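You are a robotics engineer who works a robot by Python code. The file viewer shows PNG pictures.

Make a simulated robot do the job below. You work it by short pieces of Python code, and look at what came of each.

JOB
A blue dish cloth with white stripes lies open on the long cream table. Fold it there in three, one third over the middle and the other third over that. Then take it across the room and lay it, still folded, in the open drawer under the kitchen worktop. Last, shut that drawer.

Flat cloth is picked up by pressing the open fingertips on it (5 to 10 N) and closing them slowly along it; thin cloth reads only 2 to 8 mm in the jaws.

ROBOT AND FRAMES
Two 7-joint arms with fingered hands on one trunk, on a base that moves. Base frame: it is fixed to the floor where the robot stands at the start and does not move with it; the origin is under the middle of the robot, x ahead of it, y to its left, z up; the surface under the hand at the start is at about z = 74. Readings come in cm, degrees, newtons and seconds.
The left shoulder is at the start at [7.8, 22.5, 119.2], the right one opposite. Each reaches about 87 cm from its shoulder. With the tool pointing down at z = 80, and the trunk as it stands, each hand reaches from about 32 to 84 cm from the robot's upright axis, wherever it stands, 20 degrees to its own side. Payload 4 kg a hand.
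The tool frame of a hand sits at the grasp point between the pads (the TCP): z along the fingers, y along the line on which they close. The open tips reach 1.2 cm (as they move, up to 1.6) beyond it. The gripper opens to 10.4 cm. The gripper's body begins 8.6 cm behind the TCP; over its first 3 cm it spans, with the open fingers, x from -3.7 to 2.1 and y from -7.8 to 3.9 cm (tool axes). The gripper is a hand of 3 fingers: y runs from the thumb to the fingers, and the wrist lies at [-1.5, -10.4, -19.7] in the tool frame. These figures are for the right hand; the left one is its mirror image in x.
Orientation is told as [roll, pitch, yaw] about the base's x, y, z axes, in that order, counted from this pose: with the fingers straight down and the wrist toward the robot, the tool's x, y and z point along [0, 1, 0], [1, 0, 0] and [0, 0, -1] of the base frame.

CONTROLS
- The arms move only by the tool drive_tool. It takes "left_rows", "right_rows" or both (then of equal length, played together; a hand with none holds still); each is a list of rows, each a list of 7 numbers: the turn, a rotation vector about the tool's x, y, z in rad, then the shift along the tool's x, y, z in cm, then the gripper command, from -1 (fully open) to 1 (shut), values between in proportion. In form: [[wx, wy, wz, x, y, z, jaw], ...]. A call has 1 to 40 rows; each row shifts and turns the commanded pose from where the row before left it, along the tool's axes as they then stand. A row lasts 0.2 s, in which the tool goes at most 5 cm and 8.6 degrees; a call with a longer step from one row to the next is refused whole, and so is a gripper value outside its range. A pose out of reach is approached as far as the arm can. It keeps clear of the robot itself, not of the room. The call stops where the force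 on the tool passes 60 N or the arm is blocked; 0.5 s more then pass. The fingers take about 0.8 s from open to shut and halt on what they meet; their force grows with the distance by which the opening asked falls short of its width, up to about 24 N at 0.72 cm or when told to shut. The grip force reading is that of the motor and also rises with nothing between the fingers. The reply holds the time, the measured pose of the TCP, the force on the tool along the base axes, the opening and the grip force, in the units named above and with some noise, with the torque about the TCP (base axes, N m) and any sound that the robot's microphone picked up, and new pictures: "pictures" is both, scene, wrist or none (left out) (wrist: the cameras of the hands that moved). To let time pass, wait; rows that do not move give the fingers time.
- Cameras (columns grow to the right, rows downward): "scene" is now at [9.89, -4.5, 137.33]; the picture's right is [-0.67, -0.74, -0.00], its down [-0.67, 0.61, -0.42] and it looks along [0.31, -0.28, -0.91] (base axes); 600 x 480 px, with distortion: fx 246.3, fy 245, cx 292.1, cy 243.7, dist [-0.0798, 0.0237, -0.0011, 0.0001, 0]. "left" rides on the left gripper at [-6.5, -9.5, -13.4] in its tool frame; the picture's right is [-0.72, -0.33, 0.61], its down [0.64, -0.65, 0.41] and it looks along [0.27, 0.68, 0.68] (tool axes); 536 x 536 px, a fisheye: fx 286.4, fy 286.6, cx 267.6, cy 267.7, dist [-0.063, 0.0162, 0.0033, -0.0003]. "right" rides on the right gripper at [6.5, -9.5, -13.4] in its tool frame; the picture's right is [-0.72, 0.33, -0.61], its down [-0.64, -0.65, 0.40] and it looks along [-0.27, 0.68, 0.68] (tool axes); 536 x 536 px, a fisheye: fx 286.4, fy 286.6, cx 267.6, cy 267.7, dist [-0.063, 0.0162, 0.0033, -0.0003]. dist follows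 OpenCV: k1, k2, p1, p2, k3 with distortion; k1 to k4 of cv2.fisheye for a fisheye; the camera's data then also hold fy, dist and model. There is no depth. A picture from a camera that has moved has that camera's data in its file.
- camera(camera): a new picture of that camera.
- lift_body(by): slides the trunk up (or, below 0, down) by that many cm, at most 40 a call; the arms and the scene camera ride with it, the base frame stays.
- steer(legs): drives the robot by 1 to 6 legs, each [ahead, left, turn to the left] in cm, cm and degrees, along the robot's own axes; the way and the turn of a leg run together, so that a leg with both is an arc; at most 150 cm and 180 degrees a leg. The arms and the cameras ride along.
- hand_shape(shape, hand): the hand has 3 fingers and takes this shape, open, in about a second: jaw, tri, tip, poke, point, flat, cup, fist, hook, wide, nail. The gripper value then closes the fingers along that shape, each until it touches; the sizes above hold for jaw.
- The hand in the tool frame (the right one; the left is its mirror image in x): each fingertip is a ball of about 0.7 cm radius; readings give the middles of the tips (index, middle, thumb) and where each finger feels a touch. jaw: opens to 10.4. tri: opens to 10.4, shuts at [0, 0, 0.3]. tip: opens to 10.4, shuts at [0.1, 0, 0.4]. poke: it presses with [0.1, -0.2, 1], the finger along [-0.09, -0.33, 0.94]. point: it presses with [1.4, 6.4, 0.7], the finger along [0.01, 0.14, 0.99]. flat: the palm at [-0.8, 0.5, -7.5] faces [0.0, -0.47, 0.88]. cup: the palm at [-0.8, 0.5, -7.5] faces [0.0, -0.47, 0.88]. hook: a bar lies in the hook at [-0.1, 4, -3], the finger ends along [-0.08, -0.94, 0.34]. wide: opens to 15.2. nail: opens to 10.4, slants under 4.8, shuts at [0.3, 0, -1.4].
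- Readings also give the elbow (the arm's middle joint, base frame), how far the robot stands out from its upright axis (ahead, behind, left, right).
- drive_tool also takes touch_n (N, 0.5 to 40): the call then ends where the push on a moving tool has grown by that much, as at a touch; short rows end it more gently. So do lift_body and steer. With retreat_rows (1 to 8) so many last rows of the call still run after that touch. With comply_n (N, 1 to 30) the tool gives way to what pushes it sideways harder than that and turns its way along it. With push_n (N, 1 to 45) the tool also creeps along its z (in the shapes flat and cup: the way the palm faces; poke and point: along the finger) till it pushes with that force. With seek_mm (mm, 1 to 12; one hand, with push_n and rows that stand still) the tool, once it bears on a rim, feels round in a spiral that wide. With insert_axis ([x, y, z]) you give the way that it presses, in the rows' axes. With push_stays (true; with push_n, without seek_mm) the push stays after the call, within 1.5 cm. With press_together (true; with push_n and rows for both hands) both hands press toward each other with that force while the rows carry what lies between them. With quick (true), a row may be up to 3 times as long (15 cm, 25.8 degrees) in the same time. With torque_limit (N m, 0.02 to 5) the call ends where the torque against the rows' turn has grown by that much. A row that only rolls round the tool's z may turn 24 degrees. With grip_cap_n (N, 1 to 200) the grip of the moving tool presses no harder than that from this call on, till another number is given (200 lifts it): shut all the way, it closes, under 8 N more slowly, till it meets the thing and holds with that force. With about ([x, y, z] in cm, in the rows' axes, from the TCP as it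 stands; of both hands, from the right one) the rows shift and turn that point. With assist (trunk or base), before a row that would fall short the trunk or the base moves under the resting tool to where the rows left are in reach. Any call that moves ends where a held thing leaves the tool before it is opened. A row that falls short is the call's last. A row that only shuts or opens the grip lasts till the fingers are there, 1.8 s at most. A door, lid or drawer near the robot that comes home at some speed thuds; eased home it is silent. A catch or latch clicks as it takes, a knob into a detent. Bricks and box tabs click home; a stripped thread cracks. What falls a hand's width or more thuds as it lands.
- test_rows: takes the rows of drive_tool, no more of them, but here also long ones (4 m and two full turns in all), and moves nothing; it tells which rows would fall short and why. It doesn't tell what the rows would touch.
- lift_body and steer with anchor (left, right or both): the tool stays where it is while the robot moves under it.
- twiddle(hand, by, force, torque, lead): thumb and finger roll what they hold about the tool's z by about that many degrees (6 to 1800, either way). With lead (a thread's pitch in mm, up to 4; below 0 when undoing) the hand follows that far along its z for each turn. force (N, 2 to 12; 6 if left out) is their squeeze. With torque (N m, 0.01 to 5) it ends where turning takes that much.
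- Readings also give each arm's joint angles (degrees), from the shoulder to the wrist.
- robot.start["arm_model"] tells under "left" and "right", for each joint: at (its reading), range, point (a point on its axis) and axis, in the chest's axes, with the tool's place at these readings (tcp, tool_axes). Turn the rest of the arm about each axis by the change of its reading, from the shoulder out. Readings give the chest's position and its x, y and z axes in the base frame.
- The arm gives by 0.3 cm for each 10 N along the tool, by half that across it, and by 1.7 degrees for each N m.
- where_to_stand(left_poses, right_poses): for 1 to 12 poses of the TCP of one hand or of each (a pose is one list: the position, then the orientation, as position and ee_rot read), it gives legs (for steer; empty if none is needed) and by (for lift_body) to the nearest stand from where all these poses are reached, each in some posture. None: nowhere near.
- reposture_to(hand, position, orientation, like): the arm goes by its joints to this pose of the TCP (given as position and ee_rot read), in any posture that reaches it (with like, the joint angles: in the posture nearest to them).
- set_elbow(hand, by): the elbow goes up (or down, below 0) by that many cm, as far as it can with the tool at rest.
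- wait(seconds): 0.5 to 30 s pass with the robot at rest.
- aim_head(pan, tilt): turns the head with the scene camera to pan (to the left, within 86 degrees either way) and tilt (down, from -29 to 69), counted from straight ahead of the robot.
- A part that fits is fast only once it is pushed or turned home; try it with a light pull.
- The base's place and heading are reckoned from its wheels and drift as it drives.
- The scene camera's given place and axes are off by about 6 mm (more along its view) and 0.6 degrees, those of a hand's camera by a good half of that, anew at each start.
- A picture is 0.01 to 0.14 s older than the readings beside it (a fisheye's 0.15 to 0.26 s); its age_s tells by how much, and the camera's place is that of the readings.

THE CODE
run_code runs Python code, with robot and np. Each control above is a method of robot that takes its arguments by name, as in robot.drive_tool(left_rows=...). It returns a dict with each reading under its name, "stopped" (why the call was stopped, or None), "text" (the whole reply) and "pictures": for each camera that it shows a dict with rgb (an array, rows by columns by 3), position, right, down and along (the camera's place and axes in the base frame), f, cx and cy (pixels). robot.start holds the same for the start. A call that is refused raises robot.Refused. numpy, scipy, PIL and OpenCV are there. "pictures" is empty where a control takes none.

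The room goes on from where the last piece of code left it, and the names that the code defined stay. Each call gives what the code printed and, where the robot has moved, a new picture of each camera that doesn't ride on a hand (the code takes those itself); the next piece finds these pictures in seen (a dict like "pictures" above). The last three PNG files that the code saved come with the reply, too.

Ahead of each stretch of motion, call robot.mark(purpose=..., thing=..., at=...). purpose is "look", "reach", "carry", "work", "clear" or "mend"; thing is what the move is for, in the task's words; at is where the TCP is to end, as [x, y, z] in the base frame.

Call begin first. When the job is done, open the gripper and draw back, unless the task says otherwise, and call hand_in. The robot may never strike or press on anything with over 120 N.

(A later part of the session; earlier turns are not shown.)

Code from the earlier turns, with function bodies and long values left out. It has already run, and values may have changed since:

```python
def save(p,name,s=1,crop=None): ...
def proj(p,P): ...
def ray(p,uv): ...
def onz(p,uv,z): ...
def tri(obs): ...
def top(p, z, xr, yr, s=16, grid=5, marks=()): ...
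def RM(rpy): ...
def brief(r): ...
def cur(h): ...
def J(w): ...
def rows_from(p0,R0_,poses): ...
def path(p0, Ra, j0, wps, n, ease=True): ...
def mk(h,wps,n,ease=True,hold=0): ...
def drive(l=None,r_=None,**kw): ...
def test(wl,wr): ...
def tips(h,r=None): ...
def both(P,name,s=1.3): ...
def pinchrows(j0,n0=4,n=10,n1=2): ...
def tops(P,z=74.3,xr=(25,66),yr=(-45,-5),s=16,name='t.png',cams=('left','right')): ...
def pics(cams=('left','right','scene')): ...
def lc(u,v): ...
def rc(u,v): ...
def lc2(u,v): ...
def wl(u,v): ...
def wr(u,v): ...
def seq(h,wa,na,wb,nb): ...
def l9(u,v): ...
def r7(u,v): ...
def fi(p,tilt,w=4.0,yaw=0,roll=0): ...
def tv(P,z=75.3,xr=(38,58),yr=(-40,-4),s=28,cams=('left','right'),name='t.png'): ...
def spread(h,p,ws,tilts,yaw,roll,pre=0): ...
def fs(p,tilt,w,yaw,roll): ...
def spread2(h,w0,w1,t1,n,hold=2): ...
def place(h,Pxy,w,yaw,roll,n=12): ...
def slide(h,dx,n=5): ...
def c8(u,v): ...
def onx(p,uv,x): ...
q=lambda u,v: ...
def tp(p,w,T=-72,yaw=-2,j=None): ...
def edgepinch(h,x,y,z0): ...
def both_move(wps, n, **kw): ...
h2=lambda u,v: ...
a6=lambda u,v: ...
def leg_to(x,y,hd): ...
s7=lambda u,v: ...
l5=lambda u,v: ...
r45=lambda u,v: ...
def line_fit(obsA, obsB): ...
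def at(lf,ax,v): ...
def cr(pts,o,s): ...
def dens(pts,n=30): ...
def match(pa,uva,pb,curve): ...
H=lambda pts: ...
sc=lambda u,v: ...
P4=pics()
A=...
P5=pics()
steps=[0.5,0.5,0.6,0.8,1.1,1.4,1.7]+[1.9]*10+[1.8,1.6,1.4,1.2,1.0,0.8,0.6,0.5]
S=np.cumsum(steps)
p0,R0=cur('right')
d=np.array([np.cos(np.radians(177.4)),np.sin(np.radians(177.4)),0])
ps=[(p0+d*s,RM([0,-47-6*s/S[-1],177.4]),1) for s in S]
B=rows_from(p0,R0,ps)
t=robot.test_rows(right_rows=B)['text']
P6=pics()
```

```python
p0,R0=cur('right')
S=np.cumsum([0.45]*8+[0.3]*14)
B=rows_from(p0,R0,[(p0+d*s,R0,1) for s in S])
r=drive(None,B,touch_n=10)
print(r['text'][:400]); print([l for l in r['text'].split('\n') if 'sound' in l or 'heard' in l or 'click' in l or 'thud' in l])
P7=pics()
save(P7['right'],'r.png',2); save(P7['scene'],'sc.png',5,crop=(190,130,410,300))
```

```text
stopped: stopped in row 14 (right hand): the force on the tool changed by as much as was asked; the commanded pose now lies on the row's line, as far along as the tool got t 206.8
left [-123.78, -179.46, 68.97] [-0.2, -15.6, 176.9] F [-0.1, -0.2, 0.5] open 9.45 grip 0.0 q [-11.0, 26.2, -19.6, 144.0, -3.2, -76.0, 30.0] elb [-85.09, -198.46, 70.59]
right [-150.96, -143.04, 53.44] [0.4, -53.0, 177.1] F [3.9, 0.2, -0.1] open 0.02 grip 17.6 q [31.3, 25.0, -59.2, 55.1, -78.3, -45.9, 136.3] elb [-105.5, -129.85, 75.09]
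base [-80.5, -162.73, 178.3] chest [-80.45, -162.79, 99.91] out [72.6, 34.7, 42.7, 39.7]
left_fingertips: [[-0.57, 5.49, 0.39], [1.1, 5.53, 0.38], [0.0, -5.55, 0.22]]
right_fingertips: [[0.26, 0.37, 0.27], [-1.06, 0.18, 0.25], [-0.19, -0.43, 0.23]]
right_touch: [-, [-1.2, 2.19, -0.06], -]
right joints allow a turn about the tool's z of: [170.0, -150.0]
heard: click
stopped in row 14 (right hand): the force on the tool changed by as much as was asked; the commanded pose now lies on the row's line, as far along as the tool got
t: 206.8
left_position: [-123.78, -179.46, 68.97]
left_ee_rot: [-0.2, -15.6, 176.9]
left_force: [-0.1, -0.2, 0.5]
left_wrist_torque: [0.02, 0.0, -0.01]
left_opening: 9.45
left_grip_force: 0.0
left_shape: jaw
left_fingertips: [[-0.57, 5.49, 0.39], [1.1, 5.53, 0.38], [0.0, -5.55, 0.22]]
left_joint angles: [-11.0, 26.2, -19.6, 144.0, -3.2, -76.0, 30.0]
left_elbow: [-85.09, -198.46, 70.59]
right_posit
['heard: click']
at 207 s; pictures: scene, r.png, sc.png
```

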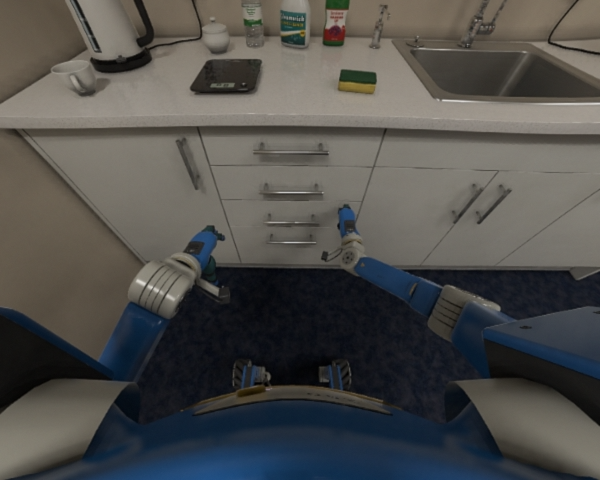

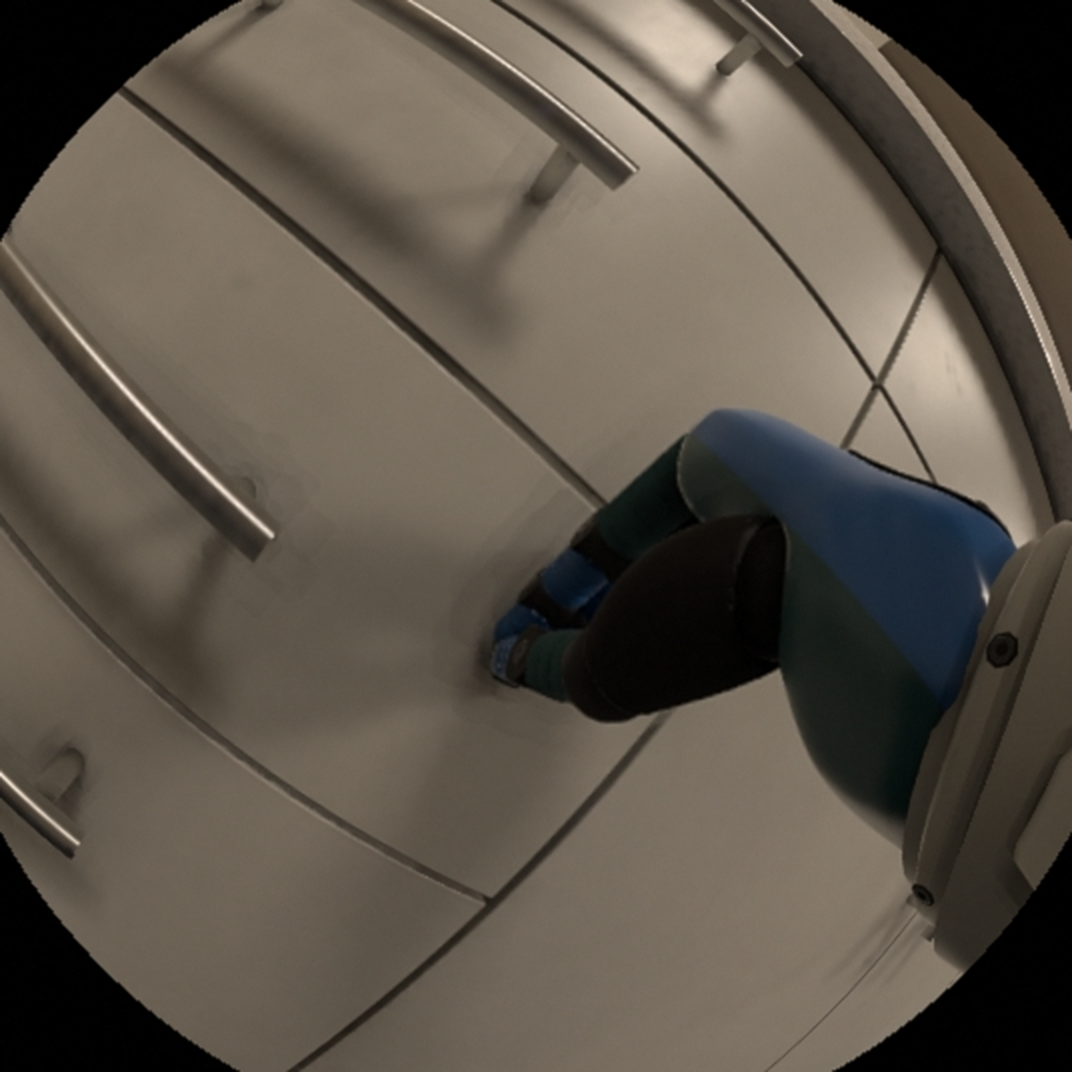

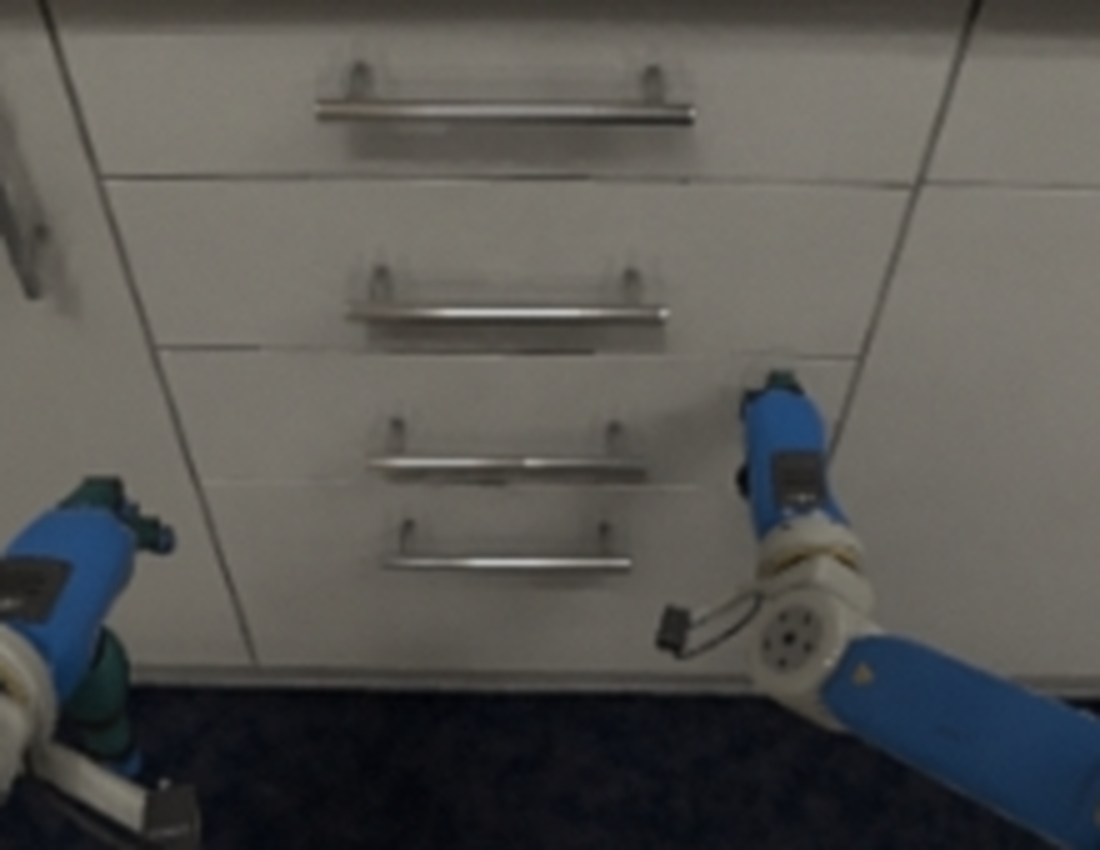

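```python
robot.mark(purpose="clear",thing="shut drawer, hand drawn back",at=[-127,-143.5,64])
p0,R0=cur('right')
C=mk('right',[(p0-d*5+[0,0,0.5],[0,-52,177.2],1),(p0-d*14+[0,0,4.5],[0,-43,177.2],0),([-127,-143.5,64],[0,-32,177.2],-1)],11)
t=robot.test_rows(right_rows=C)['text']; print(t[:100])
assert t.startswith('every row')
r=drive(None,C)
print([l for l in r['text'].split('\n') if 'heard' in l])
P8=pics()
save(P8['right'],'r.png',2); save(P8['left'],'l.png',2); save(P8['scene'],'sc.png',2)
```

```text
every row is in reach
right fingertips at the last pose, as now bent (base frame): [[-127.5, -143.8,
stopped: None t 209.4
left [-123.78, -179.44, 68.97] [-0.2, -15.6, 176.9] F [-0.6, -0.3, -0.5] open 9.45 grip 0.1 q [-10.9, 26.2, -19.6, 144.0, -3.1, -76.1, 30.0] elb [-85.14, -198.35, 70.84]
right [-127.01, -143.5, 64.07] [-0.4, -32.1, 177.4] F [0.0, 0.4, -0.5] open 9.65 grip 0.0 q [7.6, 54.2, -53.7, 130.7, -33.3, -66.4, 84.0] elb [-91.5, -115.75, 79.64]
base [-80.5, -162.73, 178.2] chest [-80.66, -162.85, 99.83] out [53.2, 34.7, 42.7, 54.3]
left_fingertips: [[-0.57, 5.49, 0.39], [1.1, 5.53, 0.38], [0.0, -5.55, 0.22]]
right_fingertips: [[0.58, 5.75, 0.27], [-1.1, 5.93, 0.33], [0.02, -5.94, 0.24]]
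right joints allow a turn about the tool's z of: [110.0, -130.0]
[]
at 211 s; pictures: scene, r.png, l.png, sc.png
```

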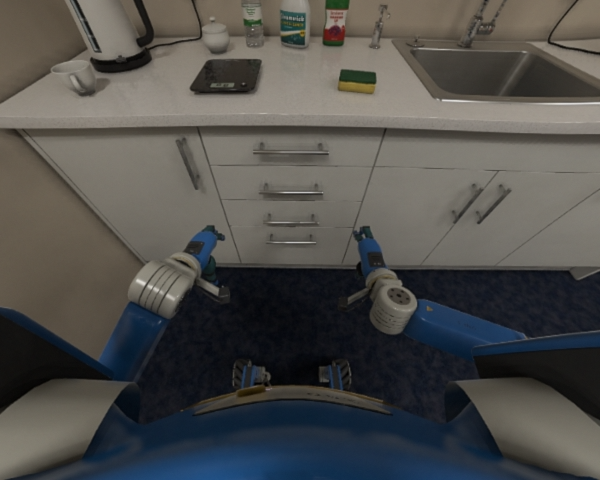

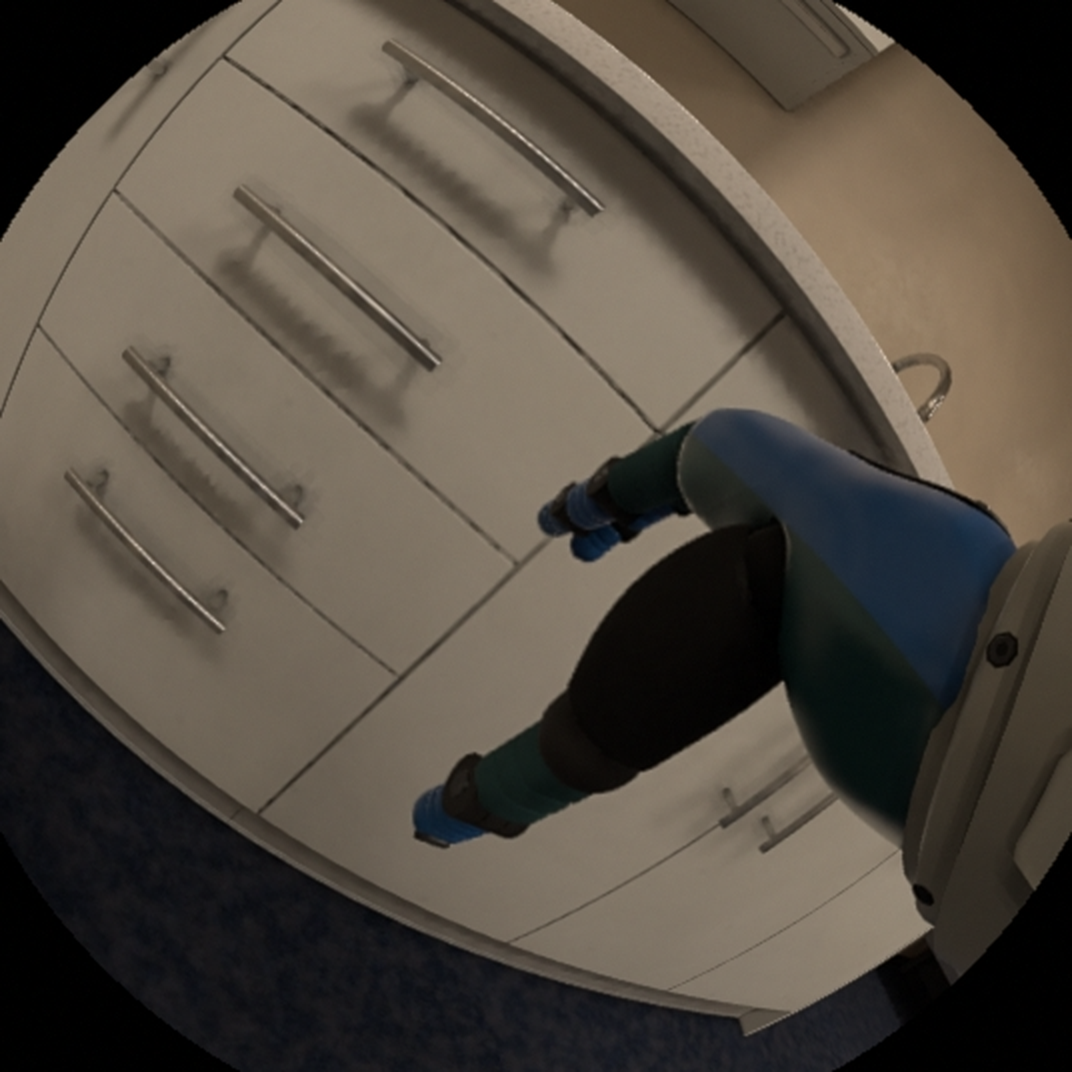

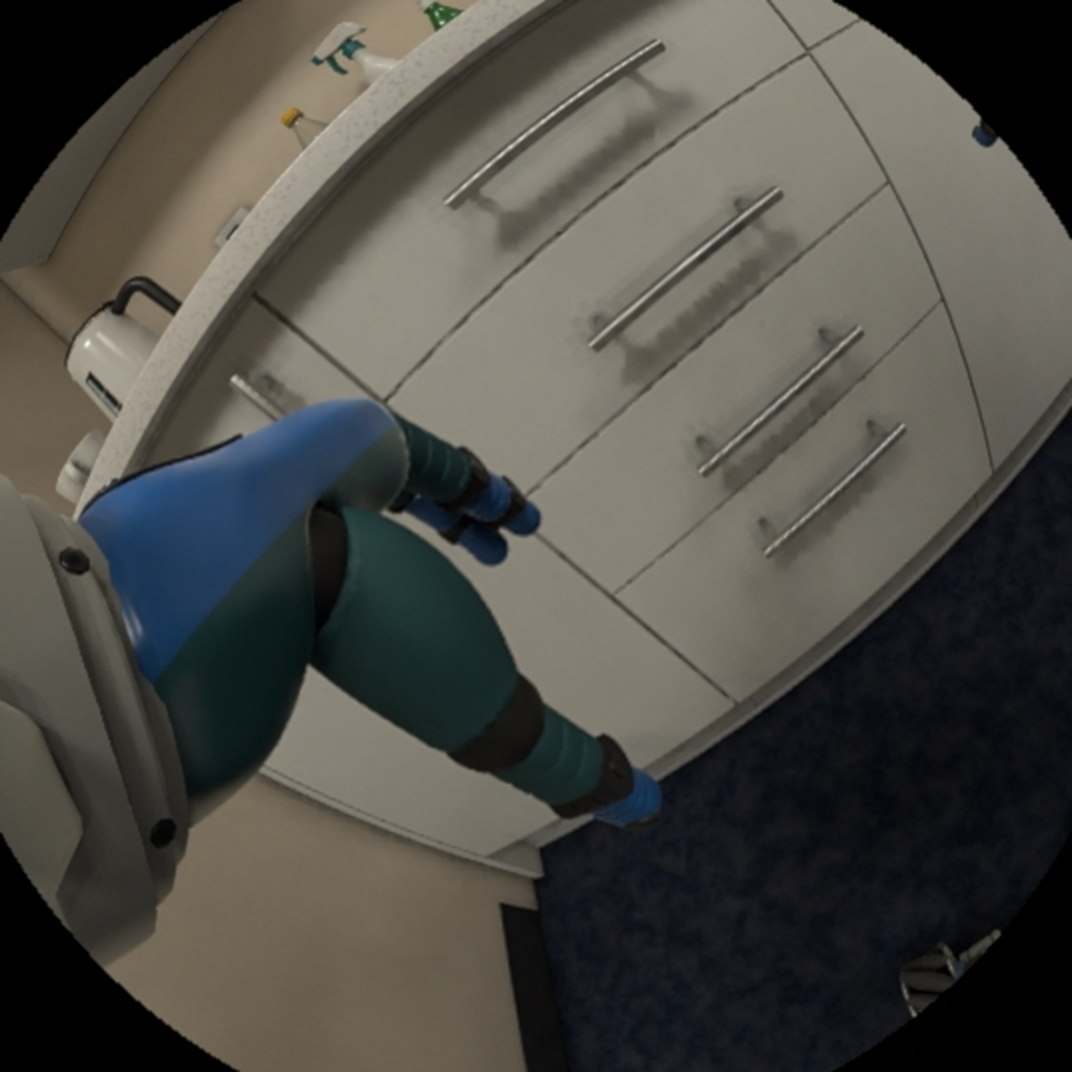

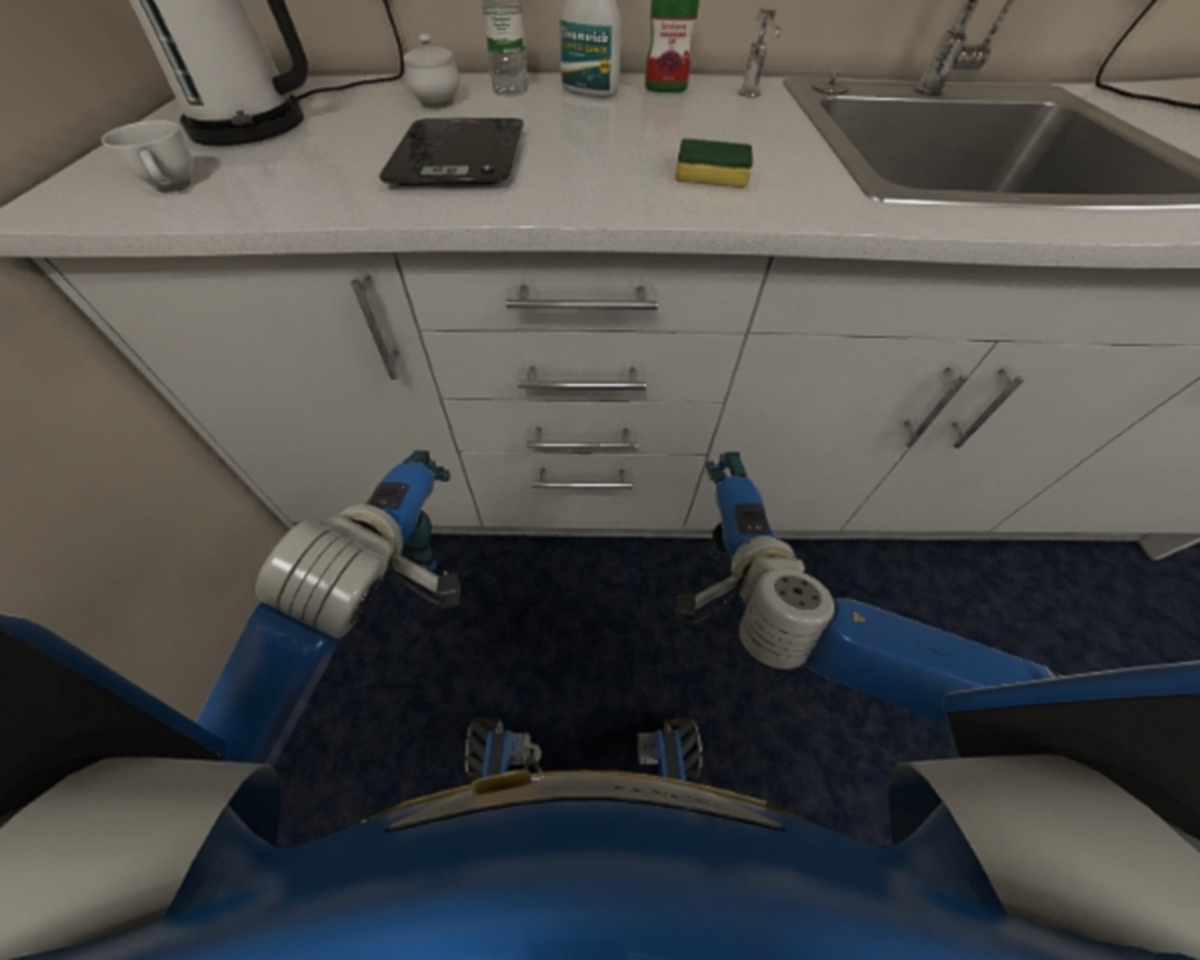

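Request:
hand_in()

```text
Handed in.
```

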